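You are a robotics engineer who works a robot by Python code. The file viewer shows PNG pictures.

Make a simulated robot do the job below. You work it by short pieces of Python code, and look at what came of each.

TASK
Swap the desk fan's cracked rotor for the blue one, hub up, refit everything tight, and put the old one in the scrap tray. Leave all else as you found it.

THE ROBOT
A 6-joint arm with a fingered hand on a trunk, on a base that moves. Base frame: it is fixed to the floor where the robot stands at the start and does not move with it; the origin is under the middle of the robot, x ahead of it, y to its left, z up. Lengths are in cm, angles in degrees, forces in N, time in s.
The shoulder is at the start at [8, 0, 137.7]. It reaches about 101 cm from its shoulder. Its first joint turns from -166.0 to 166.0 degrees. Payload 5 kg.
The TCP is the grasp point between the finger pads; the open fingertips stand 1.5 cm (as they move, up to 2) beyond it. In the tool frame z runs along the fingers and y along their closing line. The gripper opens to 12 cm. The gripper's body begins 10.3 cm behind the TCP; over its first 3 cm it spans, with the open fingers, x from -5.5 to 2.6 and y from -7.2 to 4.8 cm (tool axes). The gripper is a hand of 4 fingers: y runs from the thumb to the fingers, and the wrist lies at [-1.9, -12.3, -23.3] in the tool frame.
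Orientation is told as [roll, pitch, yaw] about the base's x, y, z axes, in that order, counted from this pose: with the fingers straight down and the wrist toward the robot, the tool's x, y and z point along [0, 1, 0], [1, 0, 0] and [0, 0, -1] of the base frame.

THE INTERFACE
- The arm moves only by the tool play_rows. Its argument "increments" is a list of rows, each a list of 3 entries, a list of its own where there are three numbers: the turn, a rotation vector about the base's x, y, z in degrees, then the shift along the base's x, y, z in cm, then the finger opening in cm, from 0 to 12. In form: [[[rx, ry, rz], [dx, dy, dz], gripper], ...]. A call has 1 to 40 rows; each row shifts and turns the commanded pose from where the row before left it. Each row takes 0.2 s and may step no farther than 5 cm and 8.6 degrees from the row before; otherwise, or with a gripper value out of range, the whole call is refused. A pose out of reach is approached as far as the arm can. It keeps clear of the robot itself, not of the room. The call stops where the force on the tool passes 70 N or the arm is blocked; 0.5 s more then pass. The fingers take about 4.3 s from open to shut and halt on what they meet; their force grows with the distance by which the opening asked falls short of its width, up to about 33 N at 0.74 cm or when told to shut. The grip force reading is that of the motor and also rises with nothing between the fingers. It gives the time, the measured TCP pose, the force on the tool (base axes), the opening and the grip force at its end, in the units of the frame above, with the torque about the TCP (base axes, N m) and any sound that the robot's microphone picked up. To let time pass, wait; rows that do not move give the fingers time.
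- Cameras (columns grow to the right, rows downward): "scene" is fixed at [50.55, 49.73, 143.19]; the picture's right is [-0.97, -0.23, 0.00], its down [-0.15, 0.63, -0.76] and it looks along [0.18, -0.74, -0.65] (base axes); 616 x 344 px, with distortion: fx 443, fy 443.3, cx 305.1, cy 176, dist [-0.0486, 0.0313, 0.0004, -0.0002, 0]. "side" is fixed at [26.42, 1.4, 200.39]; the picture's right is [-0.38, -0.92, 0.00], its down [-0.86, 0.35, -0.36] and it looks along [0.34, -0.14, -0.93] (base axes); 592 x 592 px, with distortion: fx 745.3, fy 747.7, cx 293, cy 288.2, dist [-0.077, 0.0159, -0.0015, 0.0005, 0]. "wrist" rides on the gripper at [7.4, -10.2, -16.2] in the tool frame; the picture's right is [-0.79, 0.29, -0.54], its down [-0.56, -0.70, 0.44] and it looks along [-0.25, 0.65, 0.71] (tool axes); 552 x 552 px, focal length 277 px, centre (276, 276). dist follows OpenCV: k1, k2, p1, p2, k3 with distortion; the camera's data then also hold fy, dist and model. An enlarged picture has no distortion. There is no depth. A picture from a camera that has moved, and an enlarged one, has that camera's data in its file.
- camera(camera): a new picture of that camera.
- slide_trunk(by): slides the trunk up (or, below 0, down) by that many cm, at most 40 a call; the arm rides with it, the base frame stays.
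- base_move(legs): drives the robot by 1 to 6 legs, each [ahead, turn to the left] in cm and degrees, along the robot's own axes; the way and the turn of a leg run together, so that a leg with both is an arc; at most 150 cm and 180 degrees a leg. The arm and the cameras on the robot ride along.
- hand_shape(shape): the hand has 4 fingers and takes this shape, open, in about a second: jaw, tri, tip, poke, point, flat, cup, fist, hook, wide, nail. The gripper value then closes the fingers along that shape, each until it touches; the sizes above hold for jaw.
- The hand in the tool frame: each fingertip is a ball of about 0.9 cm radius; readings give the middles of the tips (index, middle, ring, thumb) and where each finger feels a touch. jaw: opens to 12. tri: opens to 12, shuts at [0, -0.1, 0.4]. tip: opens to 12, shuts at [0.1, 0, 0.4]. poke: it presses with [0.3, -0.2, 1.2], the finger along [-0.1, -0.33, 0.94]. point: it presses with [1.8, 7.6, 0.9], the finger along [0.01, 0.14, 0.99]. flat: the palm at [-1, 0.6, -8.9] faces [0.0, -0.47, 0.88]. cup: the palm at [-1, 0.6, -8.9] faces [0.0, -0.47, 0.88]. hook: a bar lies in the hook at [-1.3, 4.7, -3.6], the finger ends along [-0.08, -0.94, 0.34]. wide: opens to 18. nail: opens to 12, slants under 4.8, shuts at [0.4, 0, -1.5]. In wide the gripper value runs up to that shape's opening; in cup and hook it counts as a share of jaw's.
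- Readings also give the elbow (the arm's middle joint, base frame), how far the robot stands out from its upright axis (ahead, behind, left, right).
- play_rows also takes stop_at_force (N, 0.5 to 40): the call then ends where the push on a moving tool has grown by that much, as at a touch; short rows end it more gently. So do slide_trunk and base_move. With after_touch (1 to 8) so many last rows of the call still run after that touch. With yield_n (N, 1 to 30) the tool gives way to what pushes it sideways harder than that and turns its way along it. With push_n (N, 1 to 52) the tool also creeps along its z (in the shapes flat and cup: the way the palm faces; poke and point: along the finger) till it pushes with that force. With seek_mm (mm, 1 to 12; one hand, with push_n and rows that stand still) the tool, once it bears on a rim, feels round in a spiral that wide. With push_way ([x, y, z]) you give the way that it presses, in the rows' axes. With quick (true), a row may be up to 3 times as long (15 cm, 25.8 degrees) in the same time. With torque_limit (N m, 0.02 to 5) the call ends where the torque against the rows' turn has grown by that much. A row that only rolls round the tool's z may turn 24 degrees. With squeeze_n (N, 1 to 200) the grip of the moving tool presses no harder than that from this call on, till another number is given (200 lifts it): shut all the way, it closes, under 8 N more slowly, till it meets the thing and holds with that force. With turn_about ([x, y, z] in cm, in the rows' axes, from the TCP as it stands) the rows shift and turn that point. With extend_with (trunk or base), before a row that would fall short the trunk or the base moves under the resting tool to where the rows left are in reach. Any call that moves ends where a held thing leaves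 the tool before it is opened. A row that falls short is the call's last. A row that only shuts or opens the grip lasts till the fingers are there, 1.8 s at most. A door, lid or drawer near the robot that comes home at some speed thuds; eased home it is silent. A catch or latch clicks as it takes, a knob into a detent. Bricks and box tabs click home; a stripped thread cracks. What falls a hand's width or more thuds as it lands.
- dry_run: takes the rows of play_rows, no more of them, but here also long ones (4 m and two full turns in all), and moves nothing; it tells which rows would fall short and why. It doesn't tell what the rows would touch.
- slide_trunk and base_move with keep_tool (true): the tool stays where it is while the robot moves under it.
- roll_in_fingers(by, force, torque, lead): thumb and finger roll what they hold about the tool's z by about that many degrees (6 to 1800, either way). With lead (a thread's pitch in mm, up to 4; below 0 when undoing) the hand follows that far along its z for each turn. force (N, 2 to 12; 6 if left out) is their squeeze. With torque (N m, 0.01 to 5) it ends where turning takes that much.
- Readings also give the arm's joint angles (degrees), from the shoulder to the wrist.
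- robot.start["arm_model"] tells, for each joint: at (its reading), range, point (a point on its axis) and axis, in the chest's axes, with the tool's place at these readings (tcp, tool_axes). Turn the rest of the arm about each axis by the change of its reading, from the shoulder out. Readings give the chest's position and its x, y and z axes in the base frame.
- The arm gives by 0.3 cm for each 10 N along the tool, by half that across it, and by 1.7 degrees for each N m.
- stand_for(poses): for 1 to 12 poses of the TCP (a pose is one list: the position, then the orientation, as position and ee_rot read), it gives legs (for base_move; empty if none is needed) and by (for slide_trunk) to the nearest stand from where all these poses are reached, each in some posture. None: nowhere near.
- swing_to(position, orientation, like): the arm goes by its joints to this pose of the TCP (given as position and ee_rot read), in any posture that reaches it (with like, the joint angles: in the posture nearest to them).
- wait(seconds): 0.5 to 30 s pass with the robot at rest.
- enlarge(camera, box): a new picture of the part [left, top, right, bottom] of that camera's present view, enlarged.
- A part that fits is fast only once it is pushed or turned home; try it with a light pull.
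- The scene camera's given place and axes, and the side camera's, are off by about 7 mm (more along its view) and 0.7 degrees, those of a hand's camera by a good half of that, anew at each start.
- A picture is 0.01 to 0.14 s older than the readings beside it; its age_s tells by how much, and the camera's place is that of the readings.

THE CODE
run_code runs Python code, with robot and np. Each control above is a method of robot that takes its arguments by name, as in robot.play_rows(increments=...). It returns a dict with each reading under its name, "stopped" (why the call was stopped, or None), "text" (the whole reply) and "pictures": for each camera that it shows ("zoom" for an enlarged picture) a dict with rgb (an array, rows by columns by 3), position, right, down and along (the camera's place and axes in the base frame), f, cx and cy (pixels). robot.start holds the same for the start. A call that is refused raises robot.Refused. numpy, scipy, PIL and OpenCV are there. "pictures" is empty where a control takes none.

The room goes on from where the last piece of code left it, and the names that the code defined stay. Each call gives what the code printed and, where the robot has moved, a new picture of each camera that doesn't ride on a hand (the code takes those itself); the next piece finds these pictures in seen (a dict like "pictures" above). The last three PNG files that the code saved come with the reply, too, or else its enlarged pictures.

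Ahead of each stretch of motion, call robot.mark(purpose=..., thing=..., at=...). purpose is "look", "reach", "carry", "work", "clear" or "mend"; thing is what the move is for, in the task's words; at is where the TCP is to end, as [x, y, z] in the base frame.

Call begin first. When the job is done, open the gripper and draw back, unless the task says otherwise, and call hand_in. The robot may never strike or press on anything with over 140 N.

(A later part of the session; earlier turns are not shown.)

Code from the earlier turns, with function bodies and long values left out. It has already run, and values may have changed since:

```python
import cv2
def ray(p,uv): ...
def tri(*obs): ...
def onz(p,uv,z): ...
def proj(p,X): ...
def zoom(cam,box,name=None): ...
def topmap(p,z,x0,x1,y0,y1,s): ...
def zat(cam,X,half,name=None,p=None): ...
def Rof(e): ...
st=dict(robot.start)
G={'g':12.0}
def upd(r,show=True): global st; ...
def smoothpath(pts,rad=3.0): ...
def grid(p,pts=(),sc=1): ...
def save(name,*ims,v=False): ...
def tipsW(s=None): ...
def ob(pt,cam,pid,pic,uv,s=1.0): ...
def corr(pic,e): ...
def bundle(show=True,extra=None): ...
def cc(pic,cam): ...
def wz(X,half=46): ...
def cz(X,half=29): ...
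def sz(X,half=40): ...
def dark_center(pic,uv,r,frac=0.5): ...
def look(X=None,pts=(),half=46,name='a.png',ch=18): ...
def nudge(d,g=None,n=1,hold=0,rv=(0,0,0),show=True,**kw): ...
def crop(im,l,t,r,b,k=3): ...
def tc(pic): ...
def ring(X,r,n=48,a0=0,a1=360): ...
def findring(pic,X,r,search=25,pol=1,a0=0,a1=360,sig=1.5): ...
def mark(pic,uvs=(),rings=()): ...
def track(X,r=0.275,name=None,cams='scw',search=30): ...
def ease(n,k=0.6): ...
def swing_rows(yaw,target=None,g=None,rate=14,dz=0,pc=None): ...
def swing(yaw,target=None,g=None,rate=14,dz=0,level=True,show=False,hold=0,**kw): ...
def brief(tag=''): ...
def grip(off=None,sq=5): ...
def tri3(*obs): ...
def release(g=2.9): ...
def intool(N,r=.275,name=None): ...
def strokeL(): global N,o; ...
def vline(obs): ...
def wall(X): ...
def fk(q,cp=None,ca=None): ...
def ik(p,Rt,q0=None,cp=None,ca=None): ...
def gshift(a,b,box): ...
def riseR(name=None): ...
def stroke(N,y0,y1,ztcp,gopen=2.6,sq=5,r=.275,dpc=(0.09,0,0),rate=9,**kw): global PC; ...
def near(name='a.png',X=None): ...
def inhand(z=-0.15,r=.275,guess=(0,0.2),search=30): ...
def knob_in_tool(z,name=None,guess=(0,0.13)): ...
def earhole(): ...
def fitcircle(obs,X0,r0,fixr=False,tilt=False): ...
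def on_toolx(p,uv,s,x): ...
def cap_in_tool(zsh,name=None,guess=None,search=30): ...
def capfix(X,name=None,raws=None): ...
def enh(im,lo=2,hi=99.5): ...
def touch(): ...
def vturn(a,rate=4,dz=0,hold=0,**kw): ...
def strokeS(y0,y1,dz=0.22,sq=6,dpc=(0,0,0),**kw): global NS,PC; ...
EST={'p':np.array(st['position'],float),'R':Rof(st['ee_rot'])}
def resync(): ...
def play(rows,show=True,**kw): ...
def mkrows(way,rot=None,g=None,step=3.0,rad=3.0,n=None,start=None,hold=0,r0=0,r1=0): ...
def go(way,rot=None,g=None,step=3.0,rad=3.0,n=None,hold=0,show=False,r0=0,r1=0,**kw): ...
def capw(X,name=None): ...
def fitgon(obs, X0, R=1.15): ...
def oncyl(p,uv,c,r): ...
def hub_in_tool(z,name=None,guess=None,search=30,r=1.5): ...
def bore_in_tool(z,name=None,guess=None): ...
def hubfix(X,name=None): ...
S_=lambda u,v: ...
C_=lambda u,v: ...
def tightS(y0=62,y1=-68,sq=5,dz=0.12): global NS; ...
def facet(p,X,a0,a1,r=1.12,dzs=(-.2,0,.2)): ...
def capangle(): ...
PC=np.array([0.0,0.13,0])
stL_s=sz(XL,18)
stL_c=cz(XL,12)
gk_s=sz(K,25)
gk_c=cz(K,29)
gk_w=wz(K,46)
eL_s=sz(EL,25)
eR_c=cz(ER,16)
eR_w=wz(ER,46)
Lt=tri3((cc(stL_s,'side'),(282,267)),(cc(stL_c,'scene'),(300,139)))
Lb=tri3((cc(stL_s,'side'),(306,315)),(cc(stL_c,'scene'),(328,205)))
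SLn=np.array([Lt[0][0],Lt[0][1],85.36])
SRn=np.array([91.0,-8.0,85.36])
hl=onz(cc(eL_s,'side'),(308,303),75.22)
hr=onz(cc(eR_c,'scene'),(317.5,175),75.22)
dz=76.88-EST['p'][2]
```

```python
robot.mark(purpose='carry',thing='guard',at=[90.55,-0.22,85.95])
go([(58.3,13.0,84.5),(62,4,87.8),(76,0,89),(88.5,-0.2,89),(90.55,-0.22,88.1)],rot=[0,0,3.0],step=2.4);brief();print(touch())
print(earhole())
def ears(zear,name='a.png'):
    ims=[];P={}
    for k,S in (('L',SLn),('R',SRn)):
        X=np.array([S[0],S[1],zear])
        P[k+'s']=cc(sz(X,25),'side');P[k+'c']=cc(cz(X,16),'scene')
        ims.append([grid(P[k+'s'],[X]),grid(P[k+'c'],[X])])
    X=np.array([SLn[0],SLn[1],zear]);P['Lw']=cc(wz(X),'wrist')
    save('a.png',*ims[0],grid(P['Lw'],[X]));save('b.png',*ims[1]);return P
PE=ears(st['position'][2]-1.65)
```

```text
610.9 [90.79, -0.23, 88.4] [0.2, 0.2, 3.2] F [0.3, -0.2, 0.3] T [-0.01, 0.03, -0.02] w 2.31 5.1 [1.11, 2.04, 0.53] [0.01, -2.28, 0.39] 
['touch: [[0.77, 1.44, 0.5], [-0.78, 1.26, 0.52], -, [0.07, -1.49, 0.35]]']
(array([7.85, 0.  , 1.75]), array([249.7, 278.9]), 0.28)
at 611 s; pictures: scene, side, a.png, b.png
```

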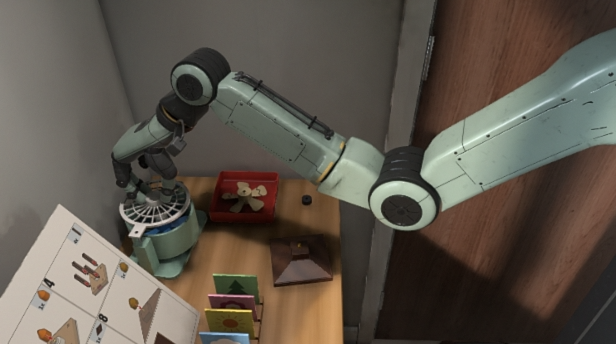

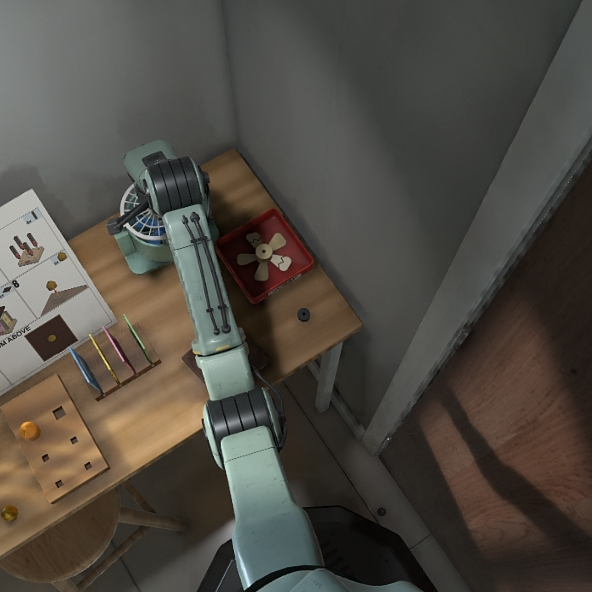

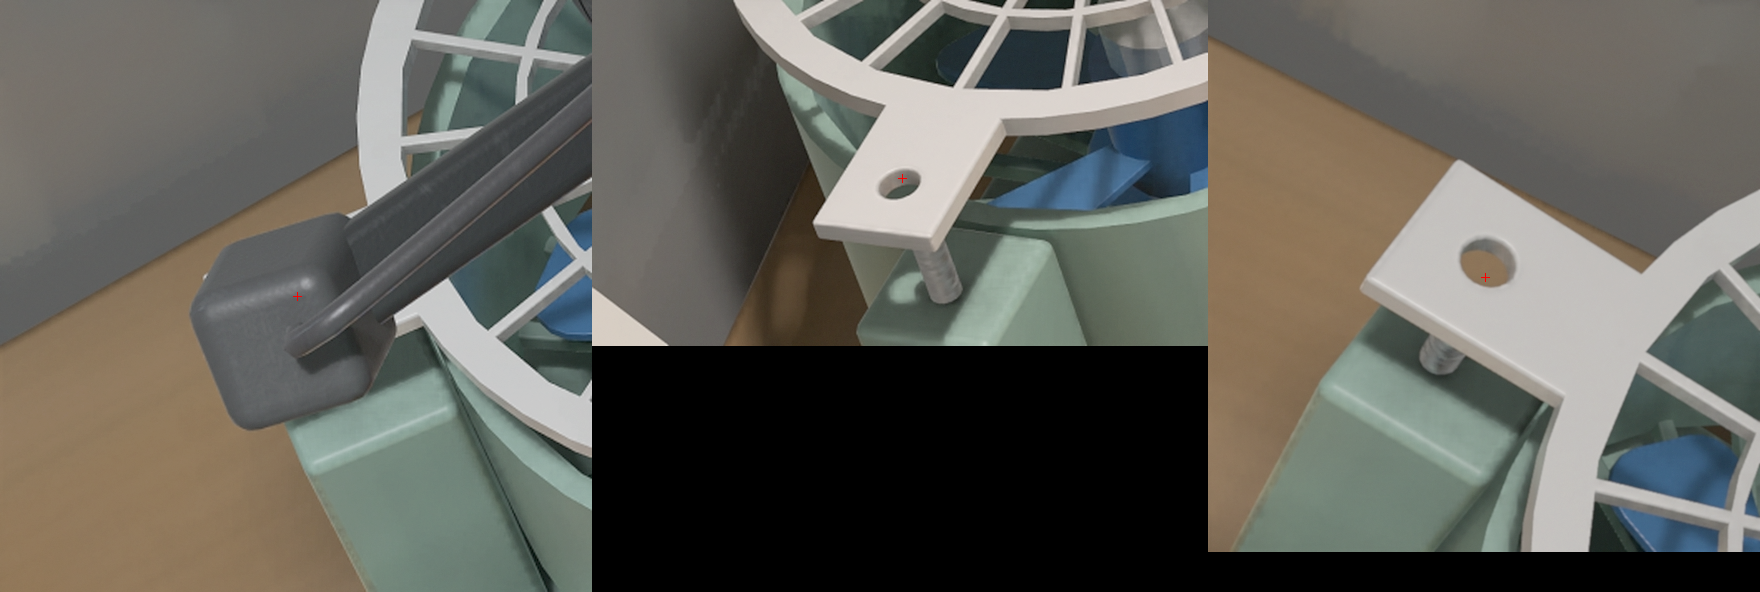

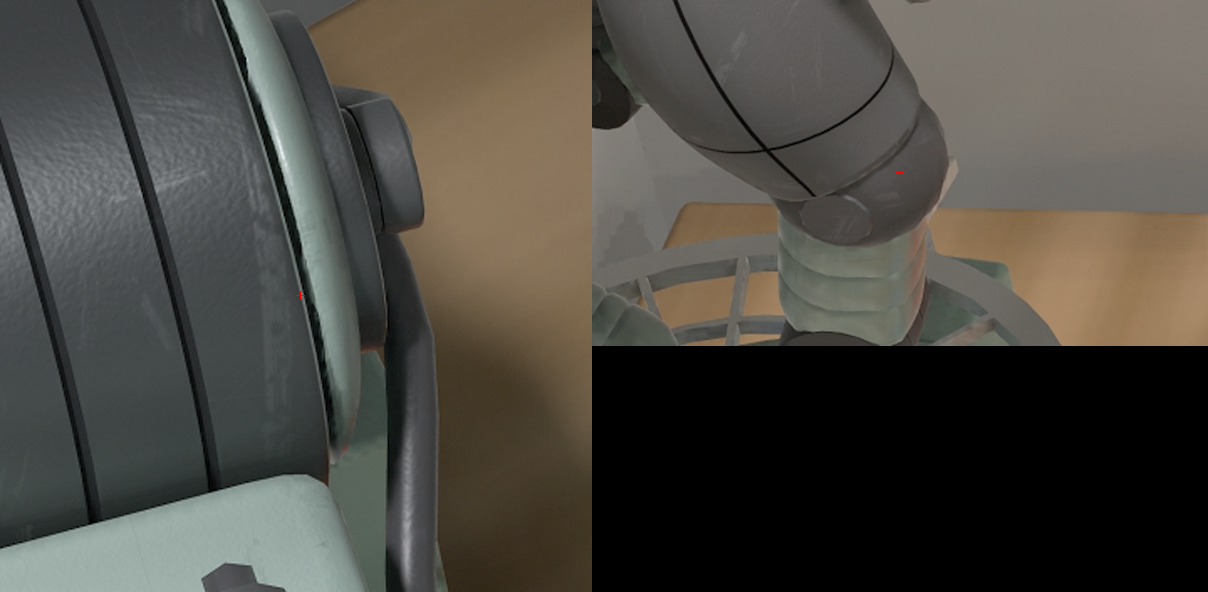

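```python
def gmap(p,C,yaw,half=10,res=40):
    a=np.radians(yaw);ex=np.array([-np.sin(a),np.cos(a),0]);ey=np.array([np.cos(a),np.sin(a),0])
    u=(np.arange(2*half*res)-half*res)/res;U,V=np.meshgrid(u,u)
    X=np.array(C)+(-U[...,None])*ex+(-V[...,None])*ey
    uv=proj(p,X.reshape(-1,3)).reshape(2,*U.shape).astype(np.float32)
    return cv2.remap(grid(p),uv[0],uv[1],cv2.INTER_CUBIC)
Cg=np.array([58.33,13.02,75.22])
m1=gmap(cc(gk_c,'scene'),Cg,13.1);m2=np.maximum(gmap(cc(gk_s,'side'),Cg,13.1),gmap(cc(eL_s,'side'),Cg,13.1))
for m in (m1,m2):
    cv2.line(m,(400,0),(400,800),(255,0,0),1);cv2.line(m,(0,400),(800,400),(255,0,0),1)
save('a.png',m1,m2)
Ct=np.array([90.55,-0.21,86.7])
gs=cc(sz(Ct+[-1,3,0],35),'side');gc=cc(cz(Ct+[0,1.5,0],29),'scene')
m1=gmap(gc,Ct,3.2);m2=gmap(gs,Ct,3.2)
for m in (m1,m2):
    cv2.line(m,(400,0),(400,800),(255,0,0),1);cv2.line(m,(0,400),(800,400),(255,0,0),1)
save('b.png',m1,m2);save('c.png',grid(gs),grid(gc))
```

```text
at 611 s; pictures: a.png, b.png, c.png
```

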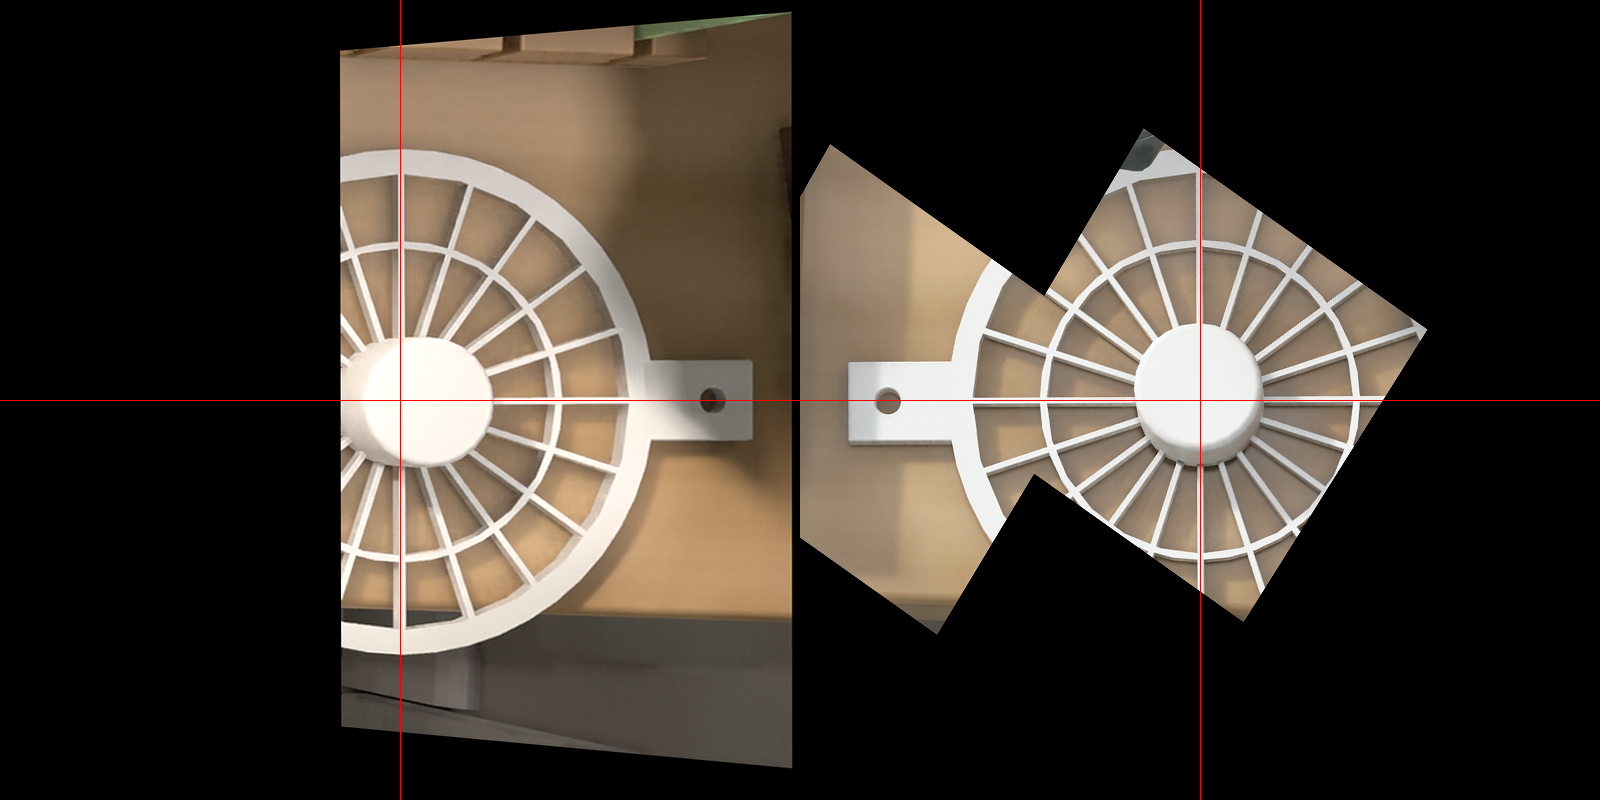

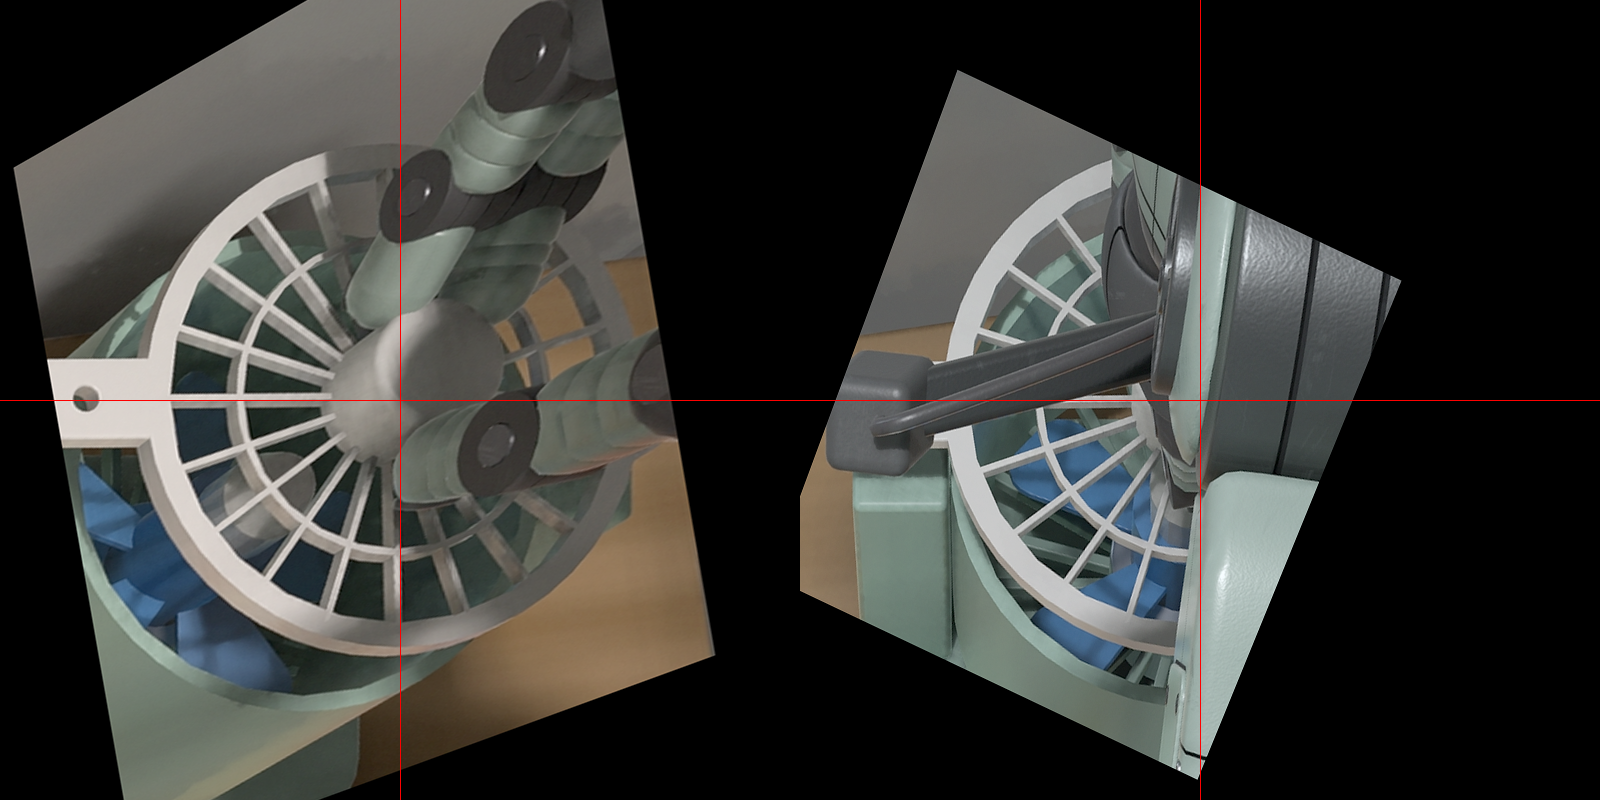

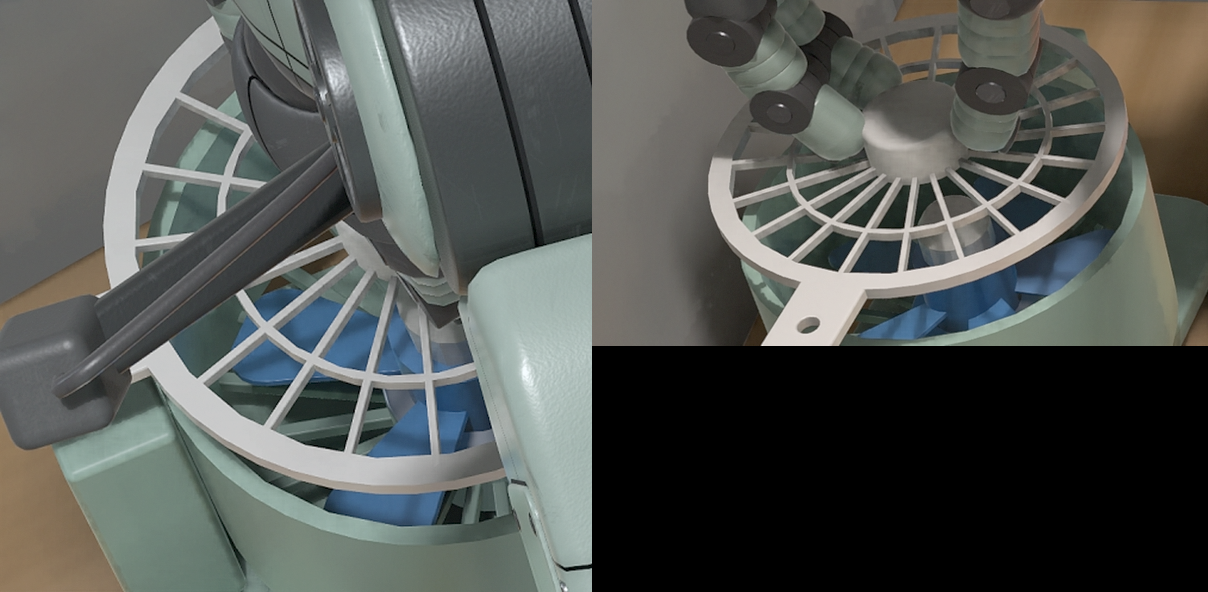

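```python
play([[[0,0,0],[-0.04,-0.04,-0.35],0.],[[0,0,0],[-0.03,-0.03,-0.3],0.],[[0,0,0],[0,0,-0.2],0.]],False,stop_at_force=1.8);brief()
def gchk(z):
    Ct=np.array([90.55,-0.21,z])
    gs=cc(sz(Ct+[-1,3,0],35),'side');gc=cc(cz(Ct+[0,2,0],29),'scene')
    ms=[gmap(p,Ct,3.2,9,50) for p in (gc,gs)]
    for m in ms:
        cv2.line(m,(450,0),(450,900),(255,0,0),1);cv2.line(m,(0,450),(900,450),(255,0,0),1);cv2.circle(m,(60,450),17,(0,255,0),1)
    save('b.png',*ms)
    X=np.array([SLn[0],SLn[1],z]);save('a.png',grid(cc(cz(X,16),'scene'),[X]),grid(cc(wz(X),'wrist')))
gchk(85.85)
```

```text
612.0 [90.57, -0.19, 87.34] [0.2, 0.1, 3.2] F [-0.1, -0.5, -0.3] T [-0.04, 0.01, -0.01] w 2.31 4.9 [1.11, 2.04, 0.53] [0.01, -2.28, 0.39]
at 612 s; pictures: scene, side, b.png, a.png
```

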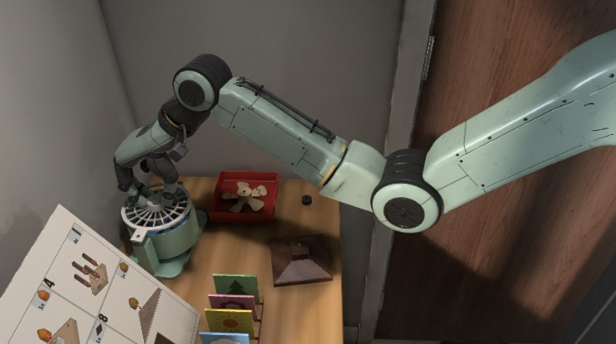

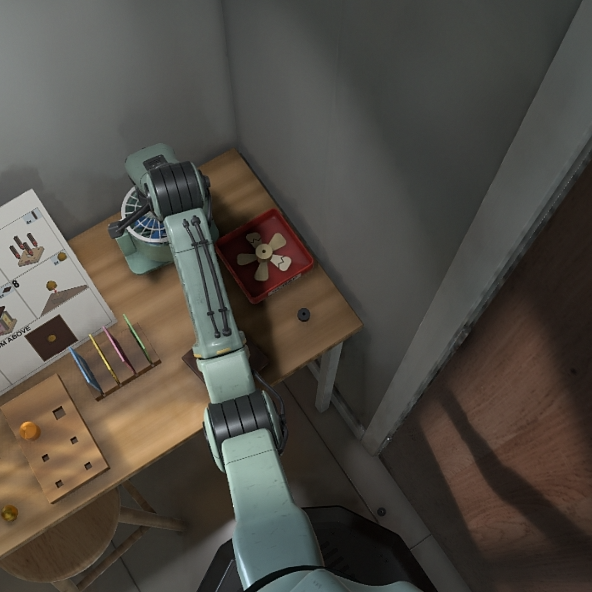

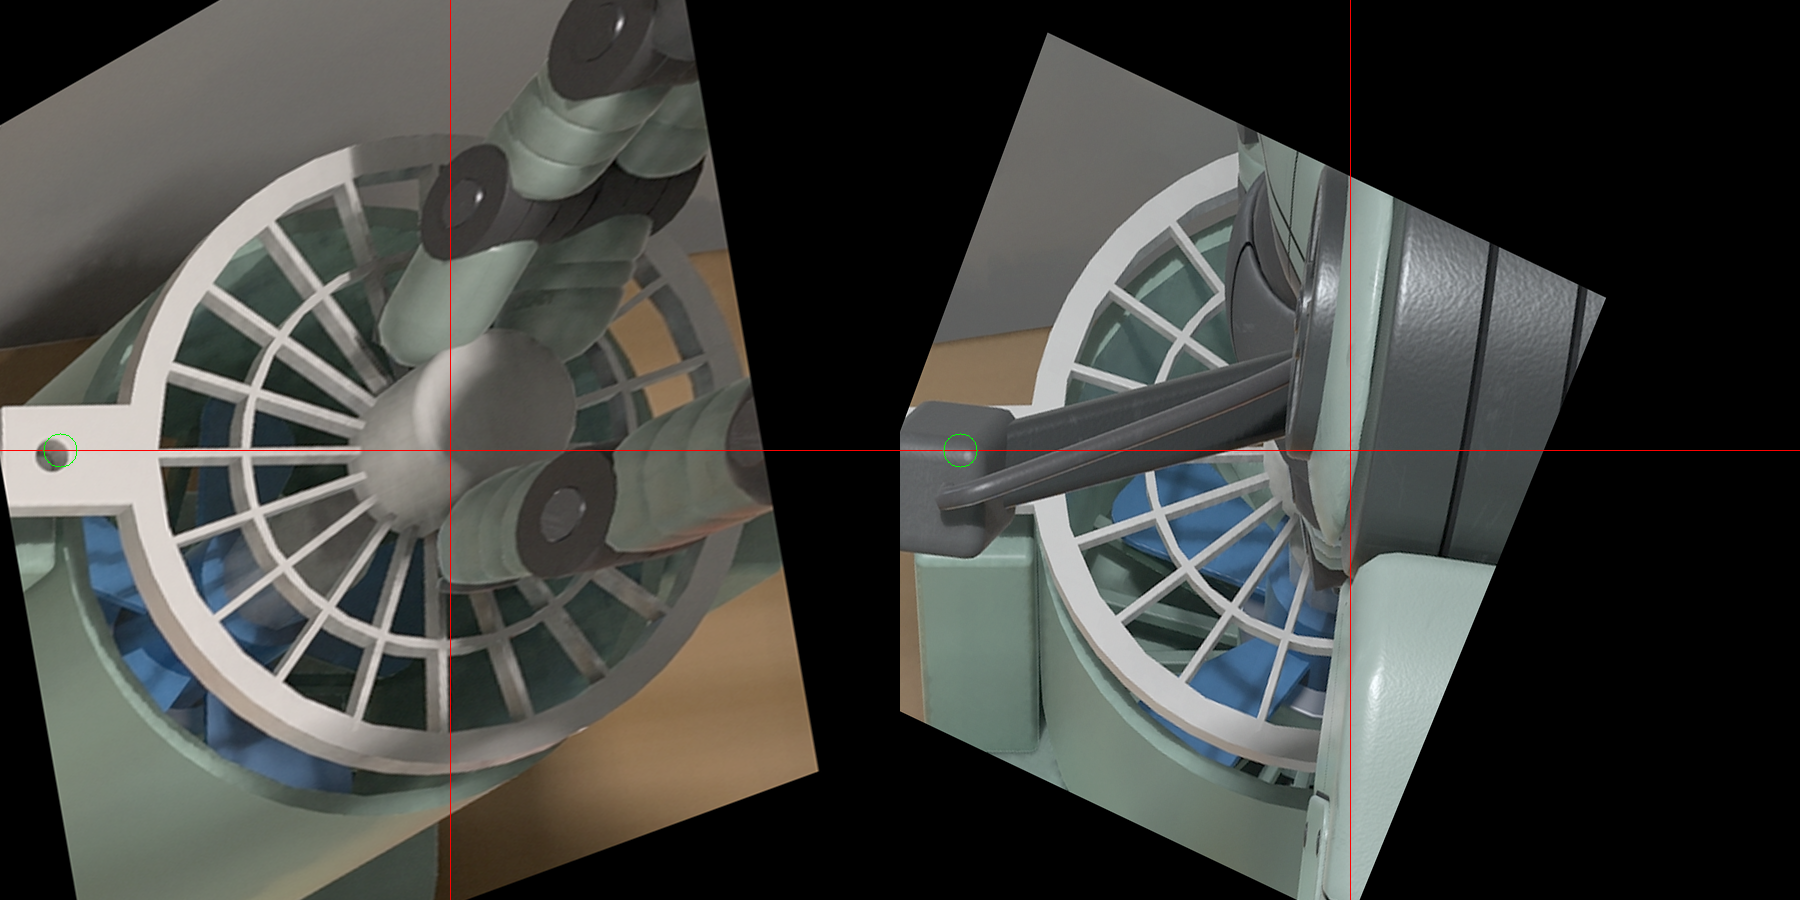

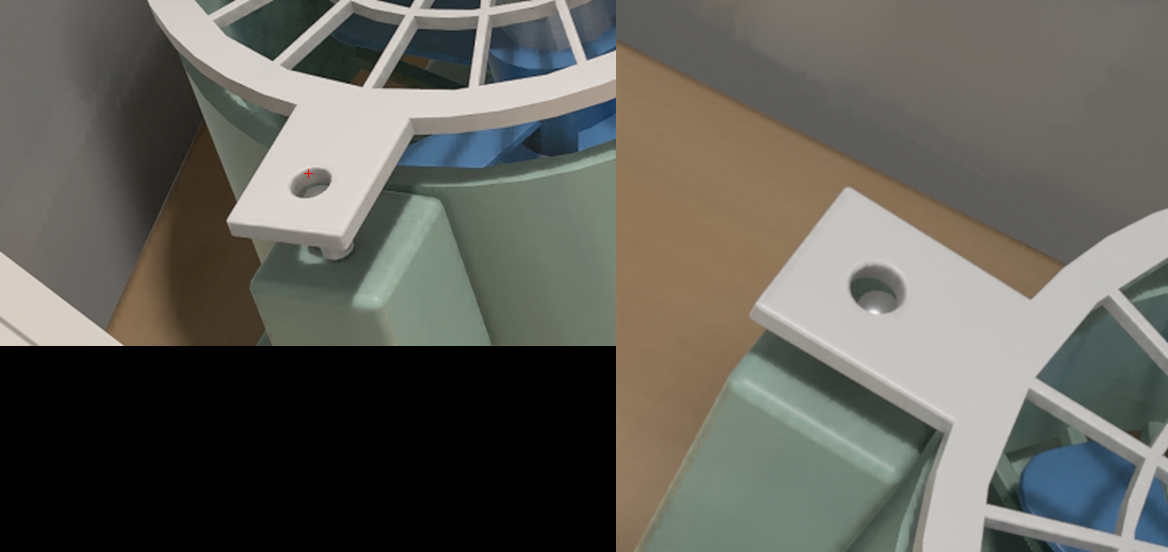

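```python
rows=[[[0,0,0],[0.04,-0.09,-0.03],0.]]+[[[0,0,0],[0,0,-0.13],0.]]*5+[[[0,0,0],[0,0,-0.2],0.]]*3+[[[0,0,0],[0,0,-0.1],0.]]*3
play(rows,False,stop_at_force=2.0);brief();print(touch(),earhole())
gchk(84.3)
```

```text
614.9 [90.62, -0.39, 85.95] [0.2, 0.2, 3.2] F [0.5, 0.2, 0.9] T [-0.03, 0.01, 0.01] w 2.22 4.9 [1.11, 2.04, 0.53] [0.01, -2.28, 0.39] stopped in row 12: the force on the tool changed by as much as was asked; the commanded pose now lies on the row's line, as far along as the tool got
['touch: [[0.82, 1.44, 0.45], [-0.72, 1.36, 0.51], -, [0.21, -1.61, 0.45]]'] (array([7.86, 0.09, 1.75]), array([252.6, 273.3]), 0.3)
at 615 s; pictures: scene, side, b.png, a.png
```

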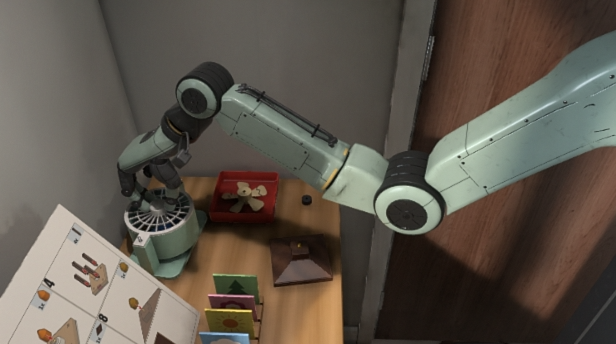

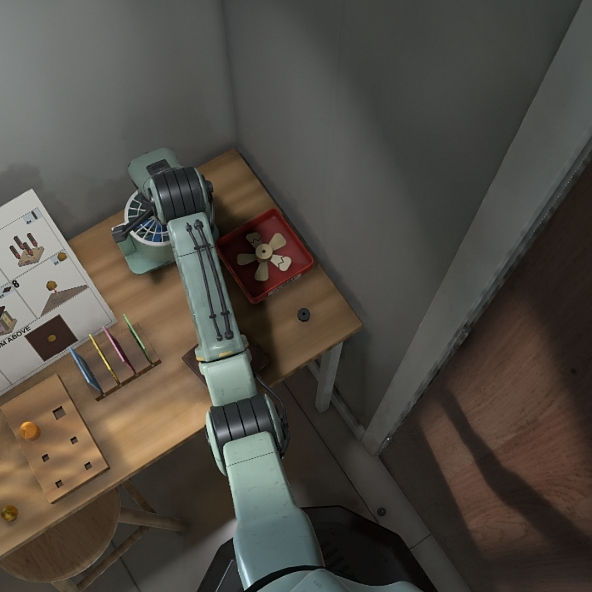

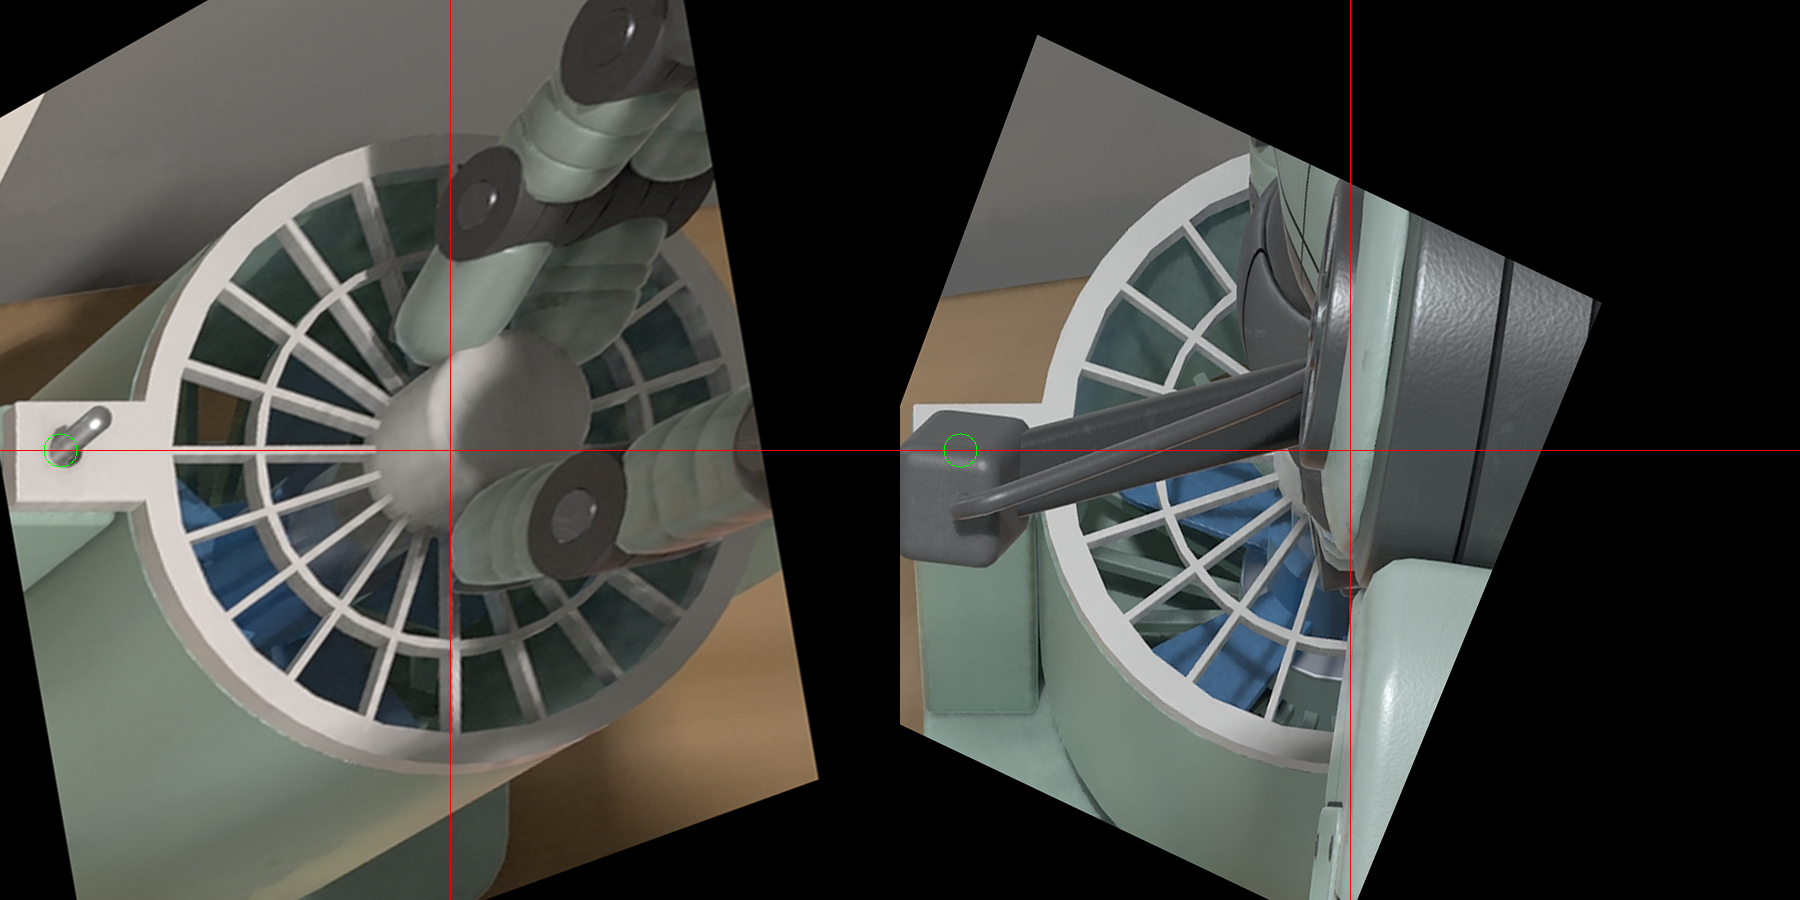

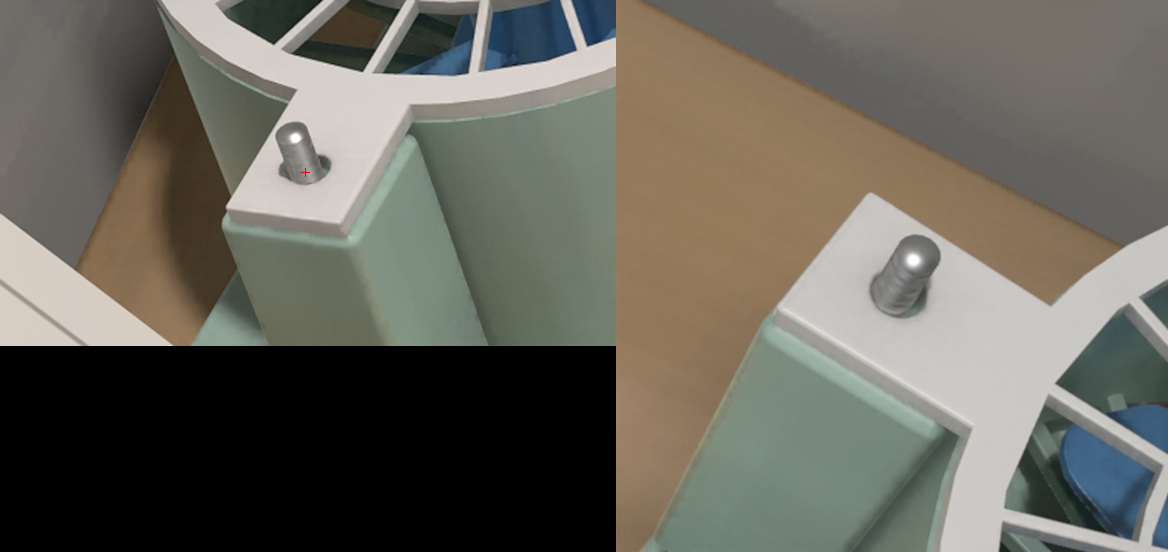

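```python
o=track([66.3,-17.45,76.4],cams='sc',name='c.png');NR,e=tri3(o['s'][:2],o['c'][:2]);print(NR,e,o['s'][2],o['c'][2])
assert np.linalg.norm(NR-[66.3,-17.45,76.4])<0.4
robot.mark(purpose='clear',thing='guard',at=[90.5,-0.3,89.0])
release(3.8);brief()
robot.mark(purpose='reach',thing='right thumb nut',at=[NR[0]-.13,NR[1],76.5])
T=NR-Rof([0,0,8])@PC
go([(90.6,-0.3,90.5),(76,-12,88),(T[0],T[1],83),(T[0],T[1],78.4)],rot=[0,0,8],g=3.0,step=3.2,r0=3);brief()
print(intool(NR,name='a.png'))
ims=[grid(cc(sz(SRn-[0,0,.6],25),'side'),[SRn]),grid(cc(cz(SRn-[0,0,.6],16),'scene'),[SRn])];save('b.png',*ims)
```

```text
[ 66.39168828 -17.54438435  76.35259345] 0.012702939961378314 0.5516369769308701 0.5369261736422745
 616.6 [90.62, -0.38, 85.94] [0.2, 0.1, 3.2] F [0.24, -0.08, 0.63] T [-0.02, 0.04, 0.0] w 3.69 0.1 [1.21, 2.77, 0.53] [0.01, -2.97, 0.42] 
 620.5 [66.4, -17.53, 78.46] [-0.2, 0.0, 7.6] F [-0.3, -0.5, 0.5] T [0.02, 0.01, -0.05] w 3.16 0.1 [1.06, 2.41, 0.54] [-0.02, -2.57, 0.33] 
(array([0.03, 0.01, 2.11]), 0.5560338475491238)
at 620 s; pictures: scene, side, c.png, a.png, b.png
```

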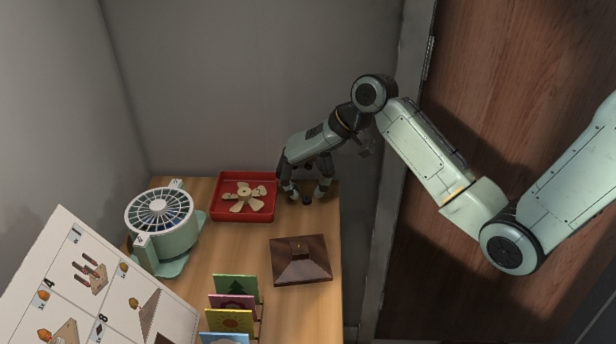

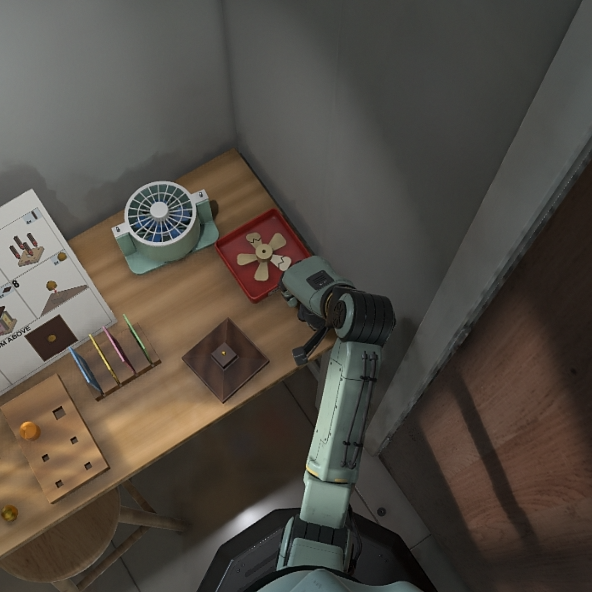

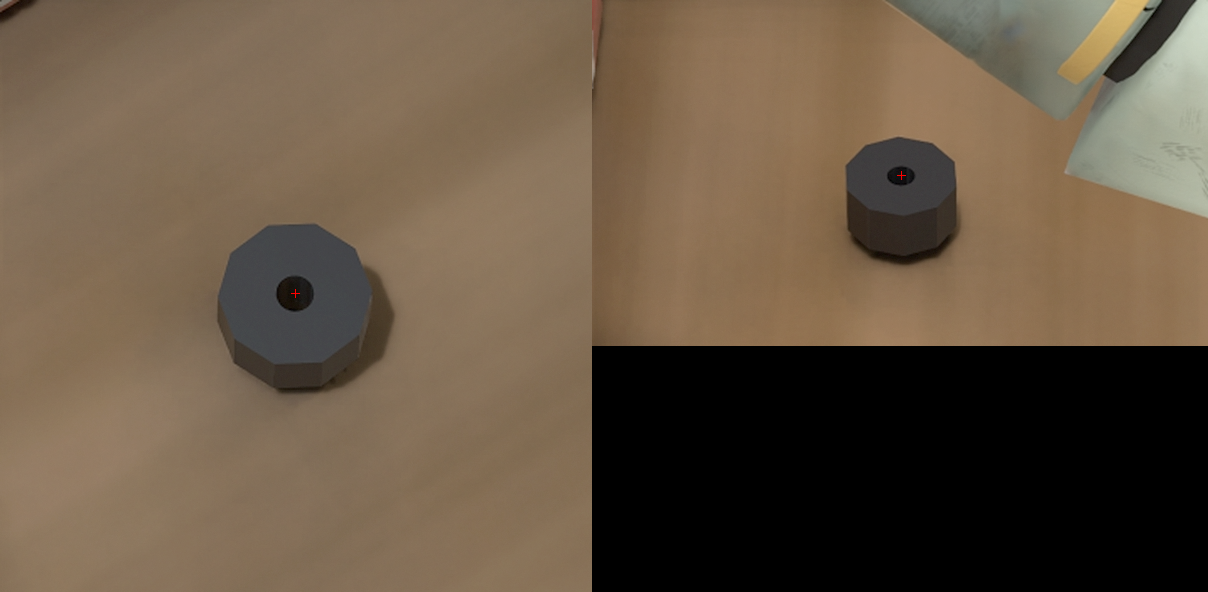

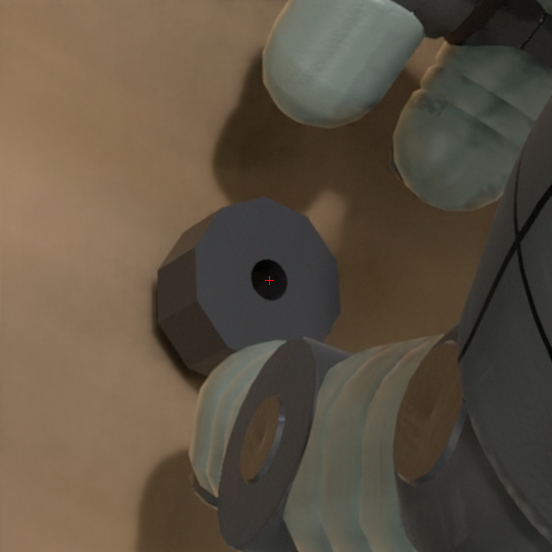

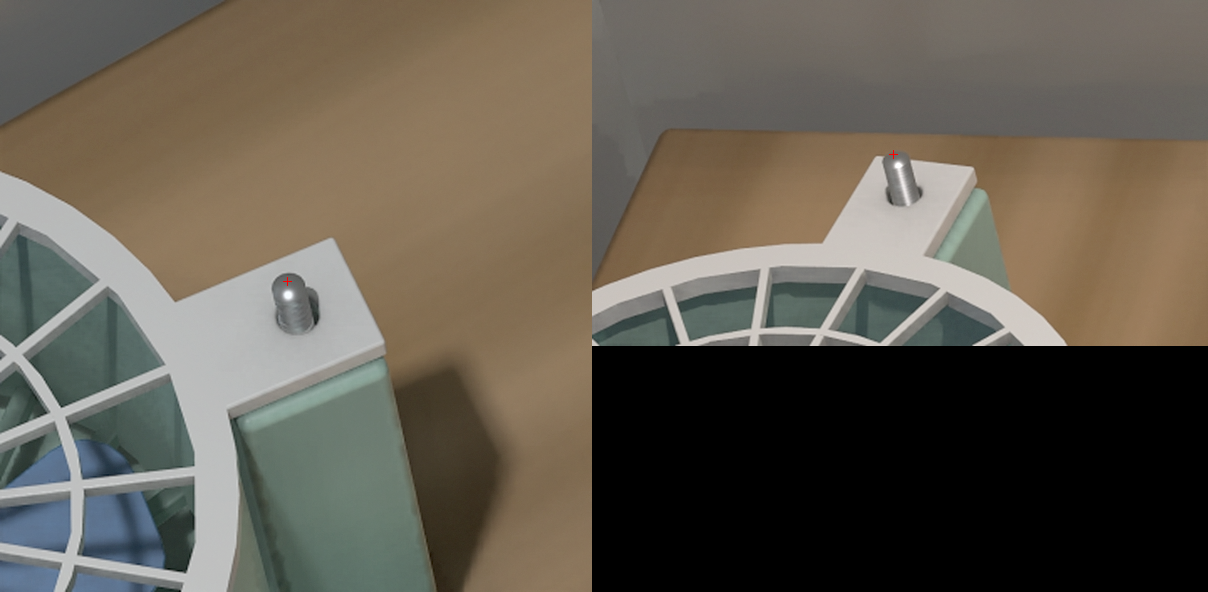

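```python
d=Rof(st['ee_rot'])@np.array([0.03,-0.12,0]);dz=76.52-EST['p'][2]
es=(.26,.26,.2,.13,.09,.06)
play([[[0,0,3.2*w],[float(d[0]*w),float(d[1]*w),float(dz*e)],3.0] for e,w in zip(es,(.35,.4,.25,0,0,0))],False,stop_at_force=2.5);brief()
off,q=intool(NR,name='a.png');print(off,q)
assert q>0.2 and np.abs(off[:2]-PC[:2]).max()<0.4
grip(off,3.5);nudge([0,0,0],g=0,show=False);brief();print(touch(),inhand(st['position'][2]-NR[2]));near('b.png');
```

```text
622.0 [66.06, -17.53, 76.6] [-0.2, 0.1, 11.2] F [-0.4, 0.0, 0.0] T [-0.02, -0.03, 0.01] w 3.16 0.0 [1.06, 2.41, 0.54] [-0.02, -2.57, 0.33] 
[-0.11  0.18  0.25] 0.5362717430389844
 623.6 [66.19, -17.56, 76.62] [-0.2, 0.0, 11.2] F [0.03, 0.16, -0.11] T [0.0, 0.04, -0.03] w 1.32 2.9 [1.11, 1.55, 0.52] [0.0, -1.91, 0.47] 
['touch: [[0.57, 1.08, 0.43], [-0.61, 0.82, 0.39], -, [0.02, -1.05, 0.41]]'] (array([-0.04,  0.11,  0.27]), array([330.2, 270.4]), 0.55)
at 624 s; pictures: scene, side, a.png, b.png
```

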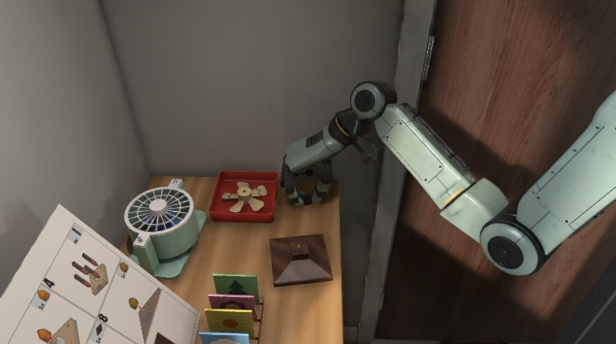

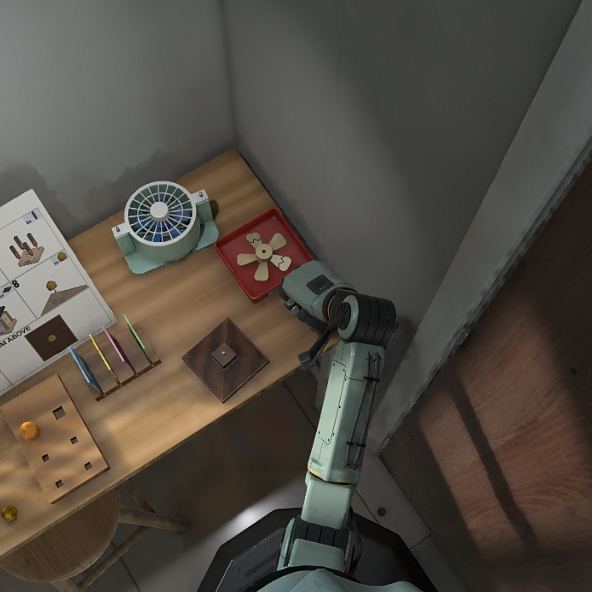

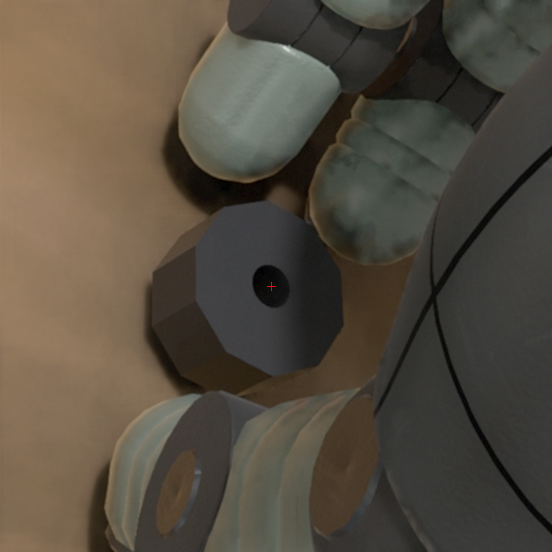

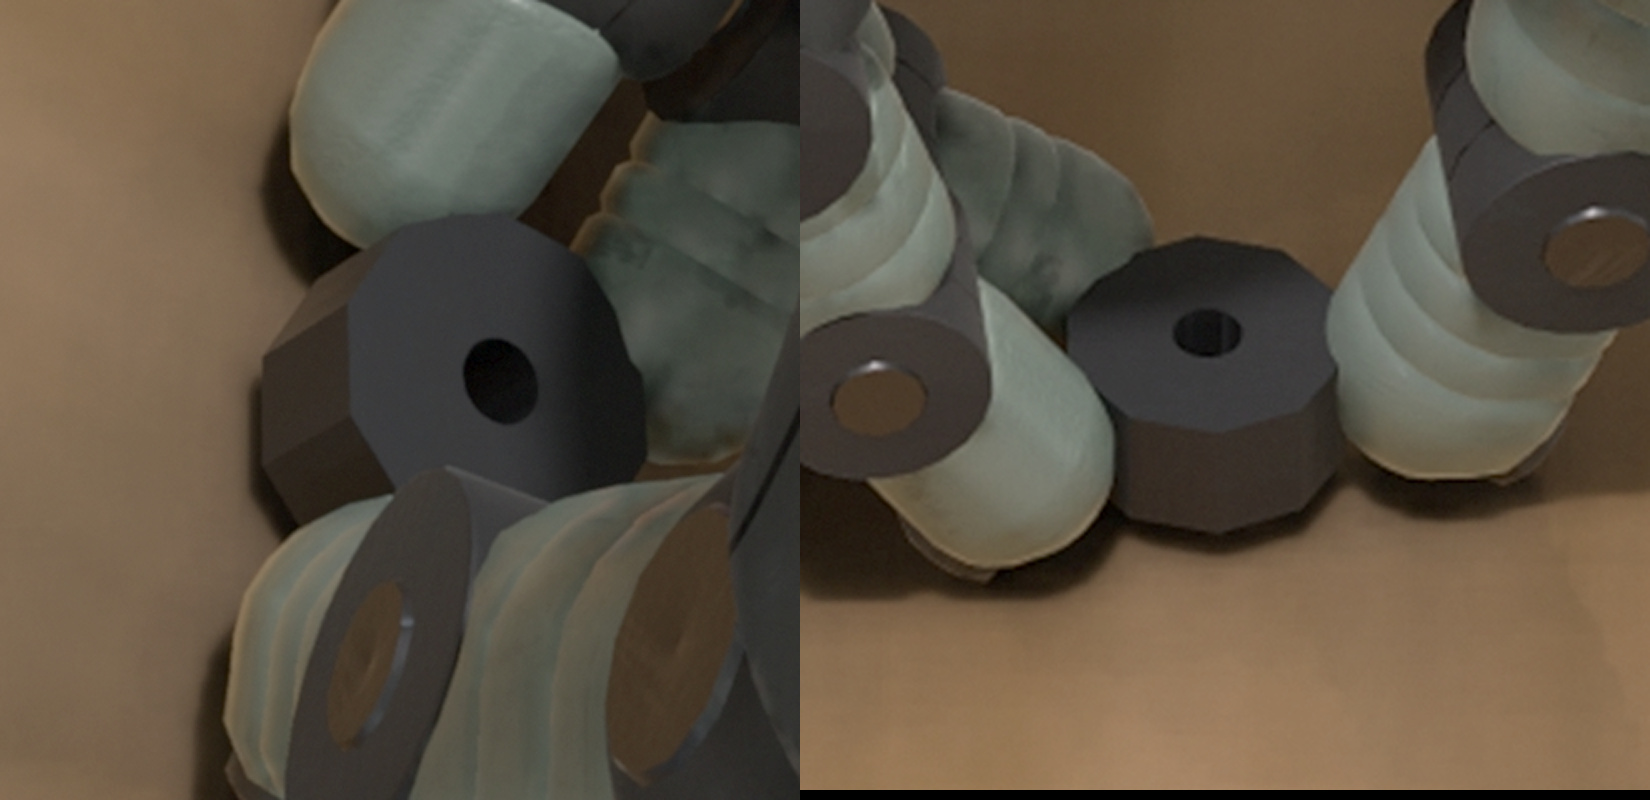

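```python
SRn=np.array([90.98,-8.0,85.33])
eRs=cc(sz(SRn-[0,0,.6],25),'side');eRc=cc(cz(SRn-[0,0,.6],16),'scene')
robot.mark(purpose='carry',thing='right thumb nut',at=[90.87,-8.05,86.25])
T=SRn-Rof([0,0,20])@np.array([-0.03,0.11,0])
p=EST['p']
go([(p[0],p[1],84),(84,-10.5,88.6),(T[0]-.5,T[1],88.6),(T[0],T[1],87.8)],rot=[0,0,20],step=2.4,r0=7);brief();print(touch(),inhand(0.17))
X=SRn+[0,0,2.3]
o=track(X,cams='cw',name='a.png');print(tri3(o['w'][:2],o['c'][:2]),o['c'][2],o['w'][2])
save('b.png',grid(cc(sz(SRn,25),'side'),[SRn]),grid(cc(cz(SRn+[0,0,.5],16),'scene'),[SRn]),grid(cc(wz(SRn+[0,0,.5]),'wrist'),[SRn]))
```

```text
628.1 [90.78, -7.97, 87.66] [0.3, 0.0, 19.7] F [-0.2, 0.7, 0.3] T [0.0, 0.01, 0.02] w 1.31 3.4 [1.11, 1.55, 0.52] [0.0, -1.81, 0.43] 
['touch: [[0.55, 1.16, 0.49], [-0.58, 0.82, 0.48], -, [-0.01, -0.98, 0.47]]'] (array([0.01, 0.06, 0.17]), array([329.6, 269.2]), 0.49)
(array([90.92106355, -8.01384822, 87.36653071]), 0.07184032258111901) 0.4943307994344222 0.49255242469637855
at 628 s; pictures: scene, side, a.png, b.png
```

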